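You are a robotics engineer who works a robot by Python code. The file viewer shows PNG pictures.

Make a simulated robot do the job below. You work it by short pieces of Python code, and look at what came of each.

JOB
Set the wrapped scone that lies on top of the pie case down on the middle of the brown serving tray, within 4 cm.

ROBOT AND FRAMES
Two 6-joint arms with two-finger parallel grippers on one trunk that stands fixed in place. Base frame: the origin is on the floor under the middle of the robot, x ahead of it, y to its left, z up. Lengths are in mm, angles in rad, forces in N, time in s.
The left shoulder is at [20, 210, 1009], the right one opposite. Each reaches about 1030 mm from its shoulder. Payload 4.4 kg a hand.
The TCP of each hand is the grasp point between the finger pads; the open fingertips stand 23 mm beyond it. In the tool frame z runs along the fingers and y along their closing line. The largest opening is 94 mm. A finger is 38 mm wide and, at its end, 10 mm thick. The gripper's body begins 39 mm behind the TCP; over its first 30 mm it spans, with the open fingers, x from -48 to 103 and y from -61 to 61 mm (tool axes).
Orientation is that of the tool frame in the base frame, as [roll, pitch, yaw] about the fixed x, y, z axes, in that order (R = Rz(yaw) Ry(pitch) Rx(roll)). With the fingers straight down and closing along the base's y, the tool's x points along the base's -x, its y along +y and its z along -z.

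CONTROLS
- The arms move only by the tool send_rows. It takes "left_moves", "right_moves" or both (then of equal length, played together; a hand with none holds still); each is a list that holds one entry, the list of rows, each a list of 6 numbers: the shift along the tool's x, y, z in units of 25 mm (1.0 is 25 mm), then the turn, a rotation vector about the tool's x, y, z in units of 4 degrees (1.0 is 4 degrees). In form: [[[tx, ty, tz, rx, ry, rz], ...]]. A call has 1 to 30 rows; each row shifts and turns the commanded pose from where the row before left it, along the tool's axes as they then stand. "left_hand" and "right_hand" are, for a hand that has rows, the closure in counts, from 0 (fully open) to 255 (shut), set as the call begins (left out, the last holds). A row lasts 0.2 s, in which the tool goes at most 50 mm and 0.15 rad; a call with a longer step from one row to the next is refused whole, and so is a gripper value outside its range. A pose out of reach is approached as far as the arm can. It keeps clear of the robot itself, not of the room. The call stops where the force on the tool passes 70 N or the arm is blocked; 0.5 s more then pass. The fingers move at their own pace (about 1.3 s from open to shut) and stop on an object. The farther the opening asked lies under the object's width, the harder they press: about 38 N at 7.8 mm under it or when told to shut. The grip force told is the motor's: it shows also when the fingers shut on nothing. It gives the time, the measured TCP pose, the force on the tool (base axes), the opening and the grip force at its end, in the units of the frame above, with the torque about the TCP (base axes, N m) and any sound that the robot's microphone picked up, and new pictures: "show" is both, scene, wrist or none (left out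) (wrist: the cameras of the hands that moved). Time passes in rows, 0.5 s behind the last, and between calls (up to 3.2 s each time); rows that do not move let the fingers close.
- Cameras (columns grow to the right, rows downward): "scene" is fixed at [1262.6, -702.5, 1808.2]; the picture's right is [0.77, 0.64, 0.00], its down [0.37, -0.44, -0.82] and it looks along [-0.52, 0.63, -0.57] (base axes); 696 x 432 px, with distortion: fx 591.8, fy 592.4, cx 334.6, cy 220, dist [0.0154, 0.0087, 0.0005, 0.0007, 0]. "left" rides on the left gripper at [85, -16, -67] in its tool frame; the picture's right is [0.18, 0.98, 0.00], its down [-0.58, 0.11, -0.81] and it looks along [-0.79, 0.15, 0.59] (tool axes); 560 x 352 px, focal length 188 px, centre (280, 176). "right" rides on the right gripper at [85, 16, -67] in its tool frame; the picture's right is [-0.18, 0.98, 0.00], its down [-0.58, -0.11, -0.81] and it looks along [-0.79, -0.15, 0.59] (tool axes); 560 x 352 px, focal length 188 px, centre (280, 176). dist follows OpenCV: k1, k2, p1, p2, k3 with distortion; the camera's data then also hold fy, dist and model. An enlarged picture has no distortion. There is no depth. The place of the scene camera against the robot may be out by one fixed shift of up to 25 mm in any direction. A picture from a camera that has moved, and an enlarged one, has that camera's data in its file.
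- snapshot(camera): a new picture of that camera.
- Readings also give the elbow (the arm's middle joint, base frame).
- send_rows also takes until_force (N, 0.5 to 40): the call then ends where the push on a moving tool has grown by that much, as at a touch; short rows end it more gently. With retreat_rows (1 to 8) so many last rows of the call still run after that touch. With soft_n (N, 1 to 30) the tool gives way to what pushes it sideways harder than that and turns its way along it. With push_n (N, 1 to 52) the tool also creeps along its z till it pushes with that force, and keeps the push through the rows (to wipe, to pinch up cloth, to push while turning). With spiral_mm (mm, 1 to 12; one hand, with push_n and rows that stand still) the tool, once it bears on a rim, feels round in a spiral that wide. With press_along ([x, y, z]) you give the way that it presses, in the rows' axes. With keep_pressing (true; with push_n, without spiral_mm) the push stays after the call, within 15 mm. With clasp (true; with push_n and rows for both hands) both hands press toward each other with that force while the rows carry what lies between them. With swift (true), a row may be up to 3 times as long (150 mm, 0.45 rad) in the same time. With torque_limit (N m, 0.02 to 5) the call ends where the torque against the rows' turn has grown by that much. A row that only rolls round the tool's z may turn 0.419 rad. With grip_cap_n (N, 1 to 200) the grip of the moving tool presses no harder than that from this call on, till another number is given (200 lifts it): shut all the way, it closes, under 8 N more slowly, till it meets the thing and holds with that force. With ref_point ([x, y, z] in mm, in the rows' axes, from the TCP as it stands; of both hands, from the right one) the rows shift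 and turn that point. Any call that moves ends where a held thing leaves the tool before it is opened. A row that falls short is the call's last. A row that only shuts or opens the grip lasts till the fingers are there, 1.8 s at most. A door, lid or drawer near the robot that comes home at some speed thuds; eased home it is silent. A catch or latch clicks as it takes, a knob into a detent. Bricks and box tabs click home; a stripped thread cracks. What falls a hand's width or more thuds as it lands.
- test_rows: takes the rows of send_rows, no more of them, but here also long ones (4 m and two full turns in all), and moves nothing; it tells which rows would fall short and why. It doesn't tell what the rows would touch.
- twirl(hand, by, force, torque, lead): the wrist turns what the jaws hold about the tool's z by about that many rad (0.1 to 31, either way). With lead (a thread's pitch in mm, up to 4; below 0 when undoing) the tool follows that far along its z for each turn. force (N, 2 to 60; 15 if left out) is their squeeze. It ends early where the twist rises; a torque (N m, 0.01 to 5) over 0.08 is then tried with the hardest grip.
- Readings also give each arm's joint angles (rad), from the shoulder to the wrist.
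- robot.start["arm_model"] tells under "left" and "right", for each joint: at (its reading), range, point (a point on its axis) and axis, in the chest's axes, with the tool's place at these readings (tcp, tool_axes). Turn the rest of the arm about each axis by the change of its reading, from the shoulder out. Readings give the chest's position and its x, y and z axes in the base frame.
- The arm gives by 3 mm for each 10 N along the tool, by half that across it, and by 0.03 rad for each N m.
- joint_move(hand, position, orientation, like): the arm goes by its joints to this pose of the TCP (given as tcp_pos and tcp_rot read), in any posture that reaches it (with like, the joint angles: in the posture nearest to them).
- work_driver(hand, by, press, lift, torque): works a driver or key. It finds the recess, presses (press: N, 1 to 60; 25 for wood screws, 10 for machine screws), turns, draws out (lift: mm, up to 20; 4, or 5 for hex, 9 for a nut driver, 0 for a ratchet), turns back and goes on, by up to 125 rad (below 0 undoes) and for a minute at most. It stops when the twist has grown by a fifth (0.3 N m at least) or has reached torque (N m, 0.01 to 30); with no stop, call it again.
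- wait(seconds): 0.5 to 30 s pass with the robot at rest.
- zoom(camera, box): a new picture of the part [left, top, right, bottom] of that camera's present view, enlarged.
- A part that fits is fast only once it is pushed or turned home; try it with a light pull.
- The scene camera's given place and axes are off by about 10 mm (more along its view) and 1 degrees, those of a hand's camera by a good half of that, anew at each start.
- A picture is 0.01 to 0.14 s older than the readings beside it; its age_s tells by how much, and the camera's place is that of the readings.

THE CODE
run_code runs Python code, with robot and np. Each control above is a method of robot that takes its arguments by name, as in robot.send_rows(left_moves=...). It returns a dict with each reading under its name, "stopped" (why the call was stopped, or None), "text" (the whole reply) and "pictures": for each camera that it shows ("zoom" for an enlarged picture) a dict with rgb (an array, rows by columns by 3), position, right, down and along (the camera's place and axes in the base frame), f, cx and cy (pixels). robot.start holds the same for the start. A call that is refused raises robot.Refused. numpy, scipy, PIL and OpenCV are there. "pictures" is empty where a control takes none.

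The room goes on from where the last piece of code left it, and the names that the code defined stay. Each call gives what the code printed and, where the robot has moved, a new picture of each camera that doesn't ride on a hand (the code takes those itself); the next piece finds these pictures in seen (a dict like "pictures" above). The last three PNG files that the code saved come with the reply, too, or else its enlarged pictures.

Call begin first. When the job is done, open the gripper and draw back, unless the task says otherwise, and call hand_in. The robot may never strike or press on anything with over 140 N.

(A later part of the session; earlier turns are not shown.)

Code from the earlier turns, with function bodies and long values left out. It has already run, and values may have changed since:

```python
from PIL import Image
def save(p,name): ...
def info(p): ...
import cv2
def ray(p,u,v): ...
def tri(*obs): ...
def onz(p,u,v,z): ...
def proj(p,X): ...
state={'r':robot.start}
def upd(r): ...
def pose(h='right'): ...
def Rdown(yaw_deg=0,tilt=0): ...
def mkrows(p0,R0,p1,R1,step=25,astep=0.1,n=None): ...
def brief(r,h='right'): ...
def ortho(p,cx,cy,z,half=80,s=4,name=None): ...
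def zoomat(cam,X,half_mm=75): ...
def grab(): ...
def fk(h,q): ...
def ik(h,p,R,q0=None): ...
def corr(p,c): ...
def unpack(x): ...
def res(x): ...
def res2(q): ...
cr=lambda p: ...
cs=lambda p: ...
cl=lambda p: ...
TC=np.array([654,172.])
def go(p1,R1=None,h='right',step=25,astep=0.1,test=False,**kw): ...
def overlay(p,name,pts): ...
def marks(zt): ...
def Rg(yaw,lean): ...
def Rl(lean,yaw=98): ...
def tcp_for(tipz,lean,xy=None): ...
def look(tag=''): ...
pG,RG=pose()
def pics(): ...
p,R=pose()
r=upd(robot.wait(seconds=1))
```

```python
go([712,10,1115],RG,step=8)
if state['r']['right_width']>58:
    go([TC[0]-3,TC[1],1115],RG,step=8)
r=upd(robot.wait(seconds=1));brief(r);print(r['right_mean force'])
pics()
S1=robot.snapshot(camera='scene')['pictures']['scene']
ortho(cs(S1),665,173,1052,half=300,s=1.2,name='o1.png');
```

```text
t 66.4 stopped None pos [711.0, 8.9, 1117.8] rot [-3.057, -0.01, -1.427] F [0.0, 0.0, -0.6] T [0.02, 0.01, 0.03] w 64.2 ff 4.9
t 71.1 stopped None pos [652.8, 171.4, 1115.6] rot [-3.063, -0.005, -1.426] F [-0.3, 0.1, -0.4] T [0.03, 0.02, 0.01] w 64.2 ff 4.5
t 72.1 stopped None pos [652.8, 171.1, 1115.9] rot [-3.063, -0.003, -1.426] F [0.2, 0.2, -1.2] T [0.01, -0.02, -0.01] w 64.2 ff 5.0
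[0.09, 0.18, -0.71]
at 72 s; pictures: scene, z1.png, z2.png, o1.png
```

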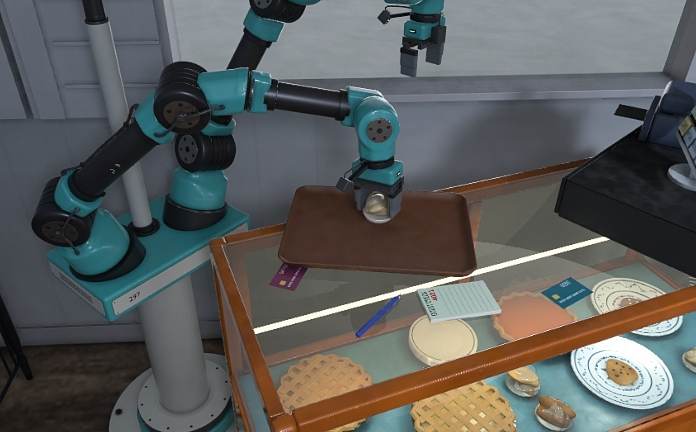

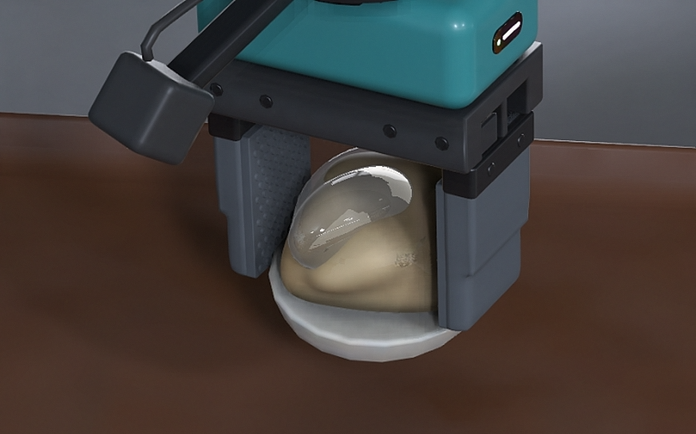

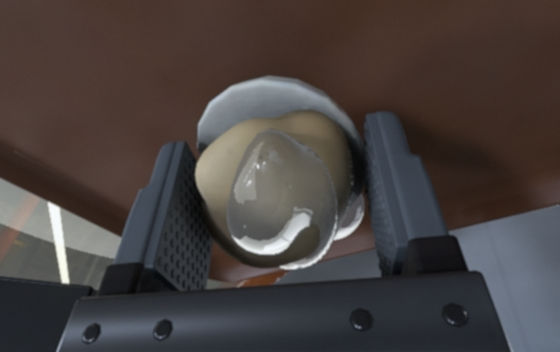

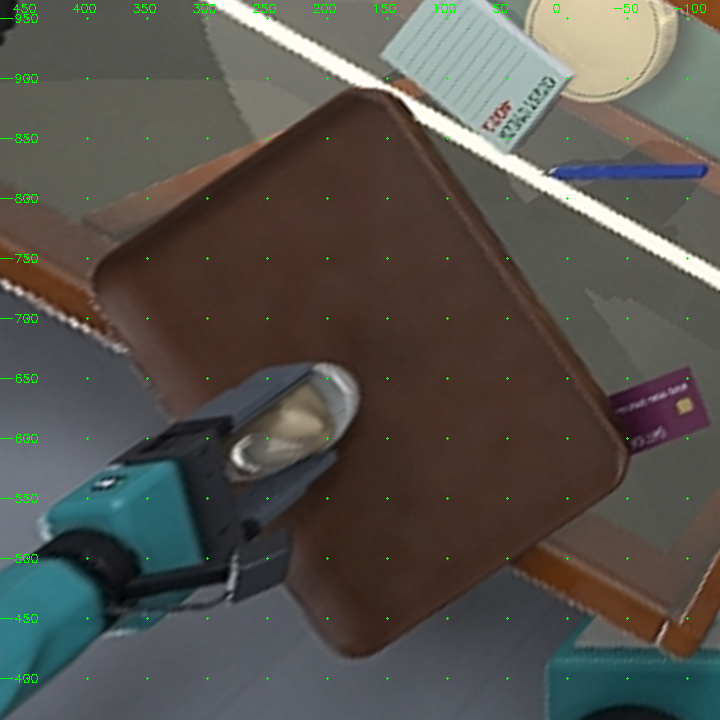

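```python
go([TC[0]-2,TC[1]+1,1086],RG,step=4,until_force=4)
r=go([TC[0]-2,TC[1]+1,1066],RG,step=0.8,until_force=2.2)
r=upd(robot.wait(seconds=1.5));brief(r);print(r['right_mean force'])
pics();
```

```text
t 74.2 stopped None pos [651.8, 172.9, 1086.8] rot [-3.063, -0.003, -1.426] F [0.3, 0.5, -0.9] T [-0.03, -0.01, 0.04] w 64.2 ff 4.9
t 78.0 stopped stopped in row 17 (right hand): the force on the tool changed by as much as was asked; the commanded pose now lies on the row's line, as far along as the tool got pos [649.4, 174.4, 1074.9] rot [-3.057, -0.011, -1.426] F [0.7, 1.7, -0.4] T [0.03, -0.03, 0.02] w 64.3 ff 5.0
  > stopped in row 17 (right hand): the force on the tool changed by as much as was asked; the commanded pose now lies on the row's line, as far along as the tool got
t 79.5 stopped None pos [649.4, 174.4, 1074.9] rot [-3.057, -0.011, -1.426] F [0.5, 0.5, 0.2] T [-0.04, -0.03, -0.02] w 64.3 ff 4.5
[-0.24, -0.02, 0.15]
at 79 s; pictures: scene, z1.png, z2.png
```

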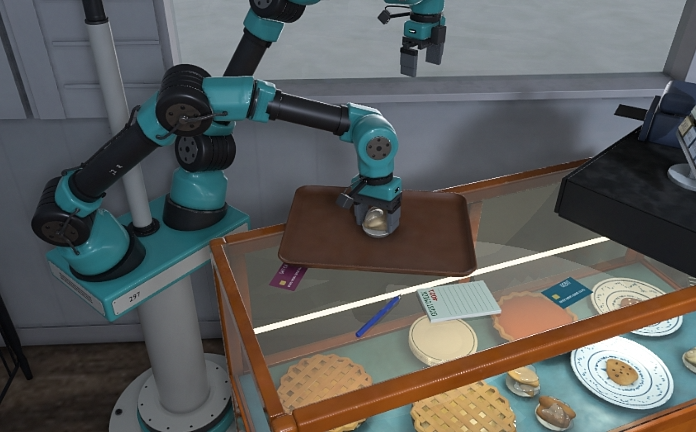

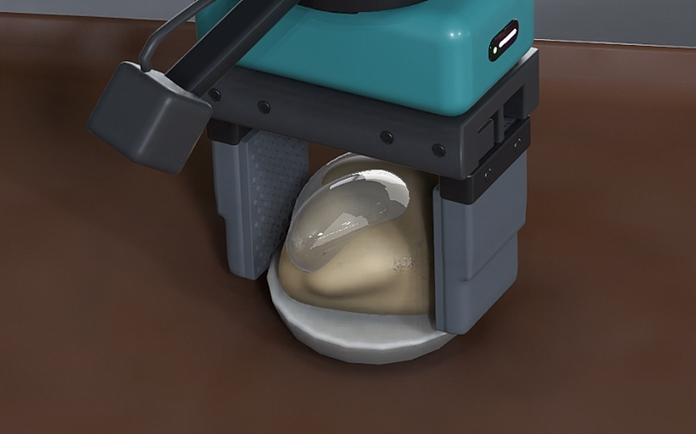

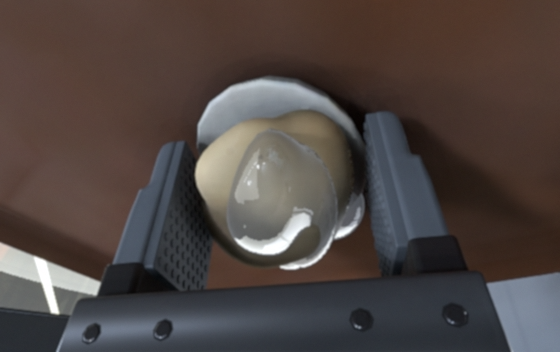

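```python
r=upd(robot.send_rows(right_moves=[[[0]*6]*8],right_hand=0));brief(r);print(r['text'].split('\n')[-2:])
pics();
```

```text
t 81.6 stopped None pos [649.4, 174.4, 1074.9] rot [-3.057, -0.011, -1.426] F [0.0, -0.5, 0.2] T [-0.01, -0.01, 0.03] w 93.9 ff 0.1
['chest position: [-1.2, 0.4, 1007.8]', 'chest axes: [[1.0, 0.0, 0.0], [0.0, 1.0, 0.0], [0.0, 0.0, 1.0]]']
at 82 s; pictures: scene, z1.png, z2.png
```

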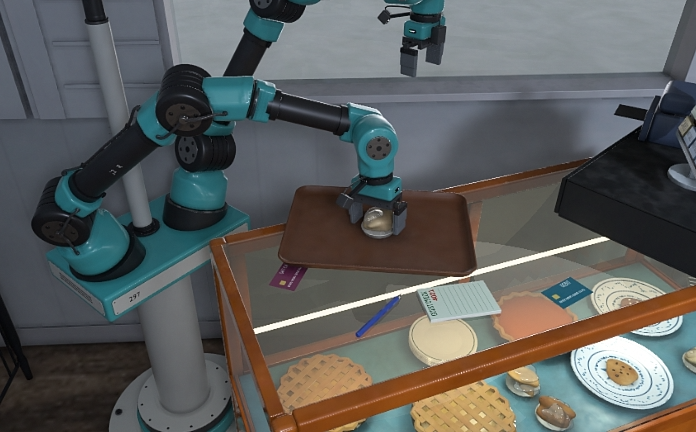

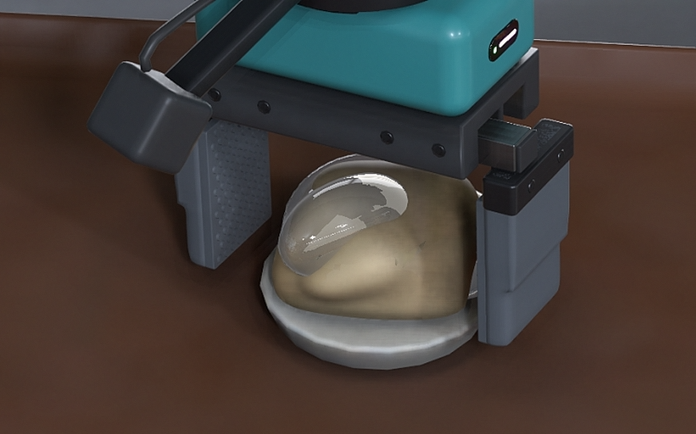

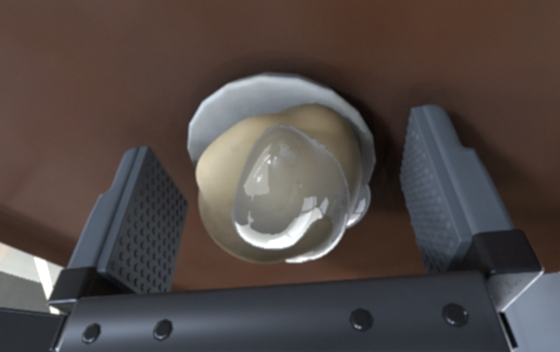

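```python
p,R=pose()
go(p+[0,0,30],RG,step=5)
go(p+[-3,0,110],RG,step=15)
zt=zoomat('right',[*TC,1055],90)
go([600,-120,1250],Rdown(70),test=True)
go([600,-120,1250],Rdown(70),step=25)
r=upd(robot.wait(seconds=3));brief(r)
S2=robot.snapshot(camera='scene')['pictures']['scene']
zf=robot.zoom(camera='scene',box=[265,165,495,295])['pictures']['zoom'];save(zf,'z1.png')
im=ortho(cs(zf),654,172,1050,half=260,s=1.4)
cv2.circle(im,(364,364),int(40*1.4),(255,0,0),1);cv2.drawMarker(im,(364,364),(255,0,0));Image.fromarray(im).save('o1.png')
im=ortho(cr(zt),654,172,1050,half=80,s=3);cv2.circle(im,(240,240),120,(255,0,0),1);cv2.drawMarker(im,(240,240),(255,0,0));Image.fromarray(im).save('o2.png')
```

```text
t 83.3 stopped None pos [649.1, 173.3, 1105.3] rot [-3.057, -0.011, -1.426] F [-0.5, -0.7, 0.7] T [0.01, 0.0, 0.0] w 93.9 ff 0.1
t 84.9 stopped None pos [648.0, 171.2, 1185.6] rot [-3.062, 0.0, -1.423] F [0.1, -1.1, -0.6] T [0.02, -0.02, -0.02] w 93.9 ff 0.0
every row is in reach
t 87.9 stopped None pos [598.8, -116.7, 1248.6] rot [-3.135, 0.001, -1.924] F [0.8, -0.4, -0.3] T [0.02, -0.04, -0.02] w 93.9 ff 0.0
t 90.9 stopped None pos [598.9, -116.5, 1248.5] rot [-3.135, -0.001, -1.924] F [0.1, -0.6, -0.3] T [0.01, -0.01, 0.01] w 93.9 ff 0.1
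at 91 s; pictures: scene, z1.png, o1.png, o2.png
```

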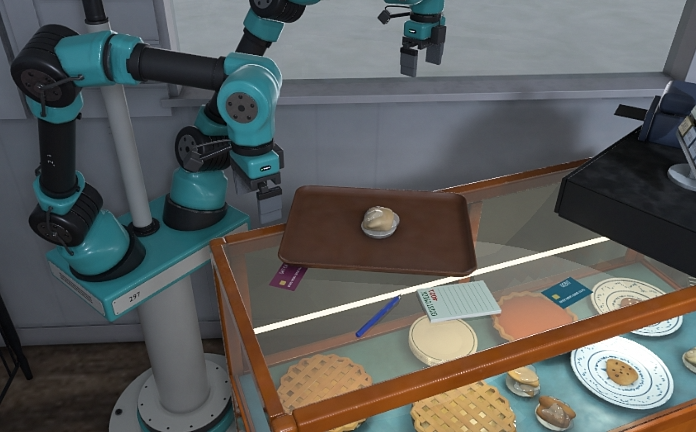

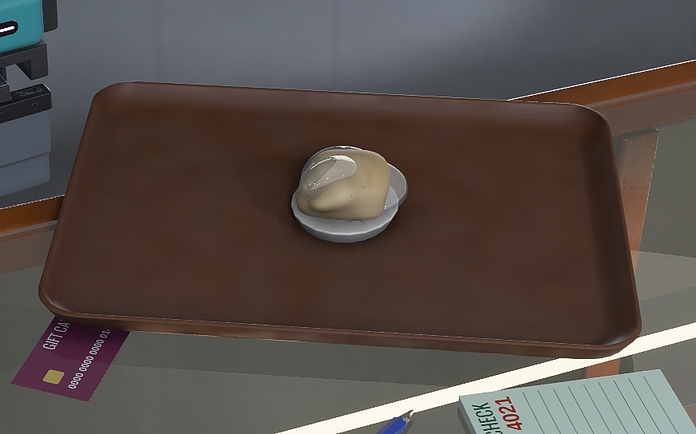

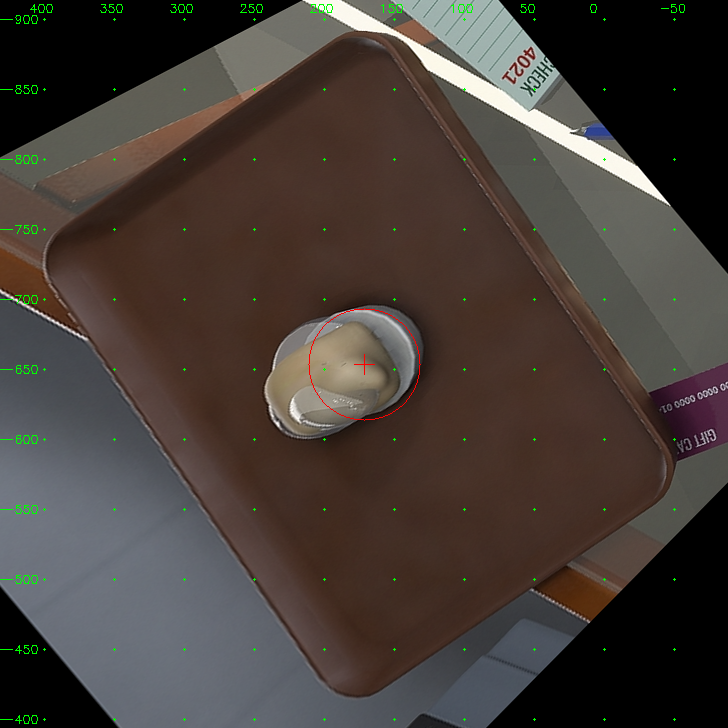

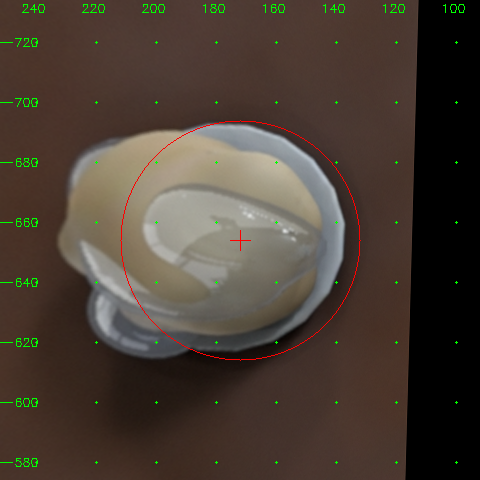

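Request:
hand_in()

```text
Handed in.
```

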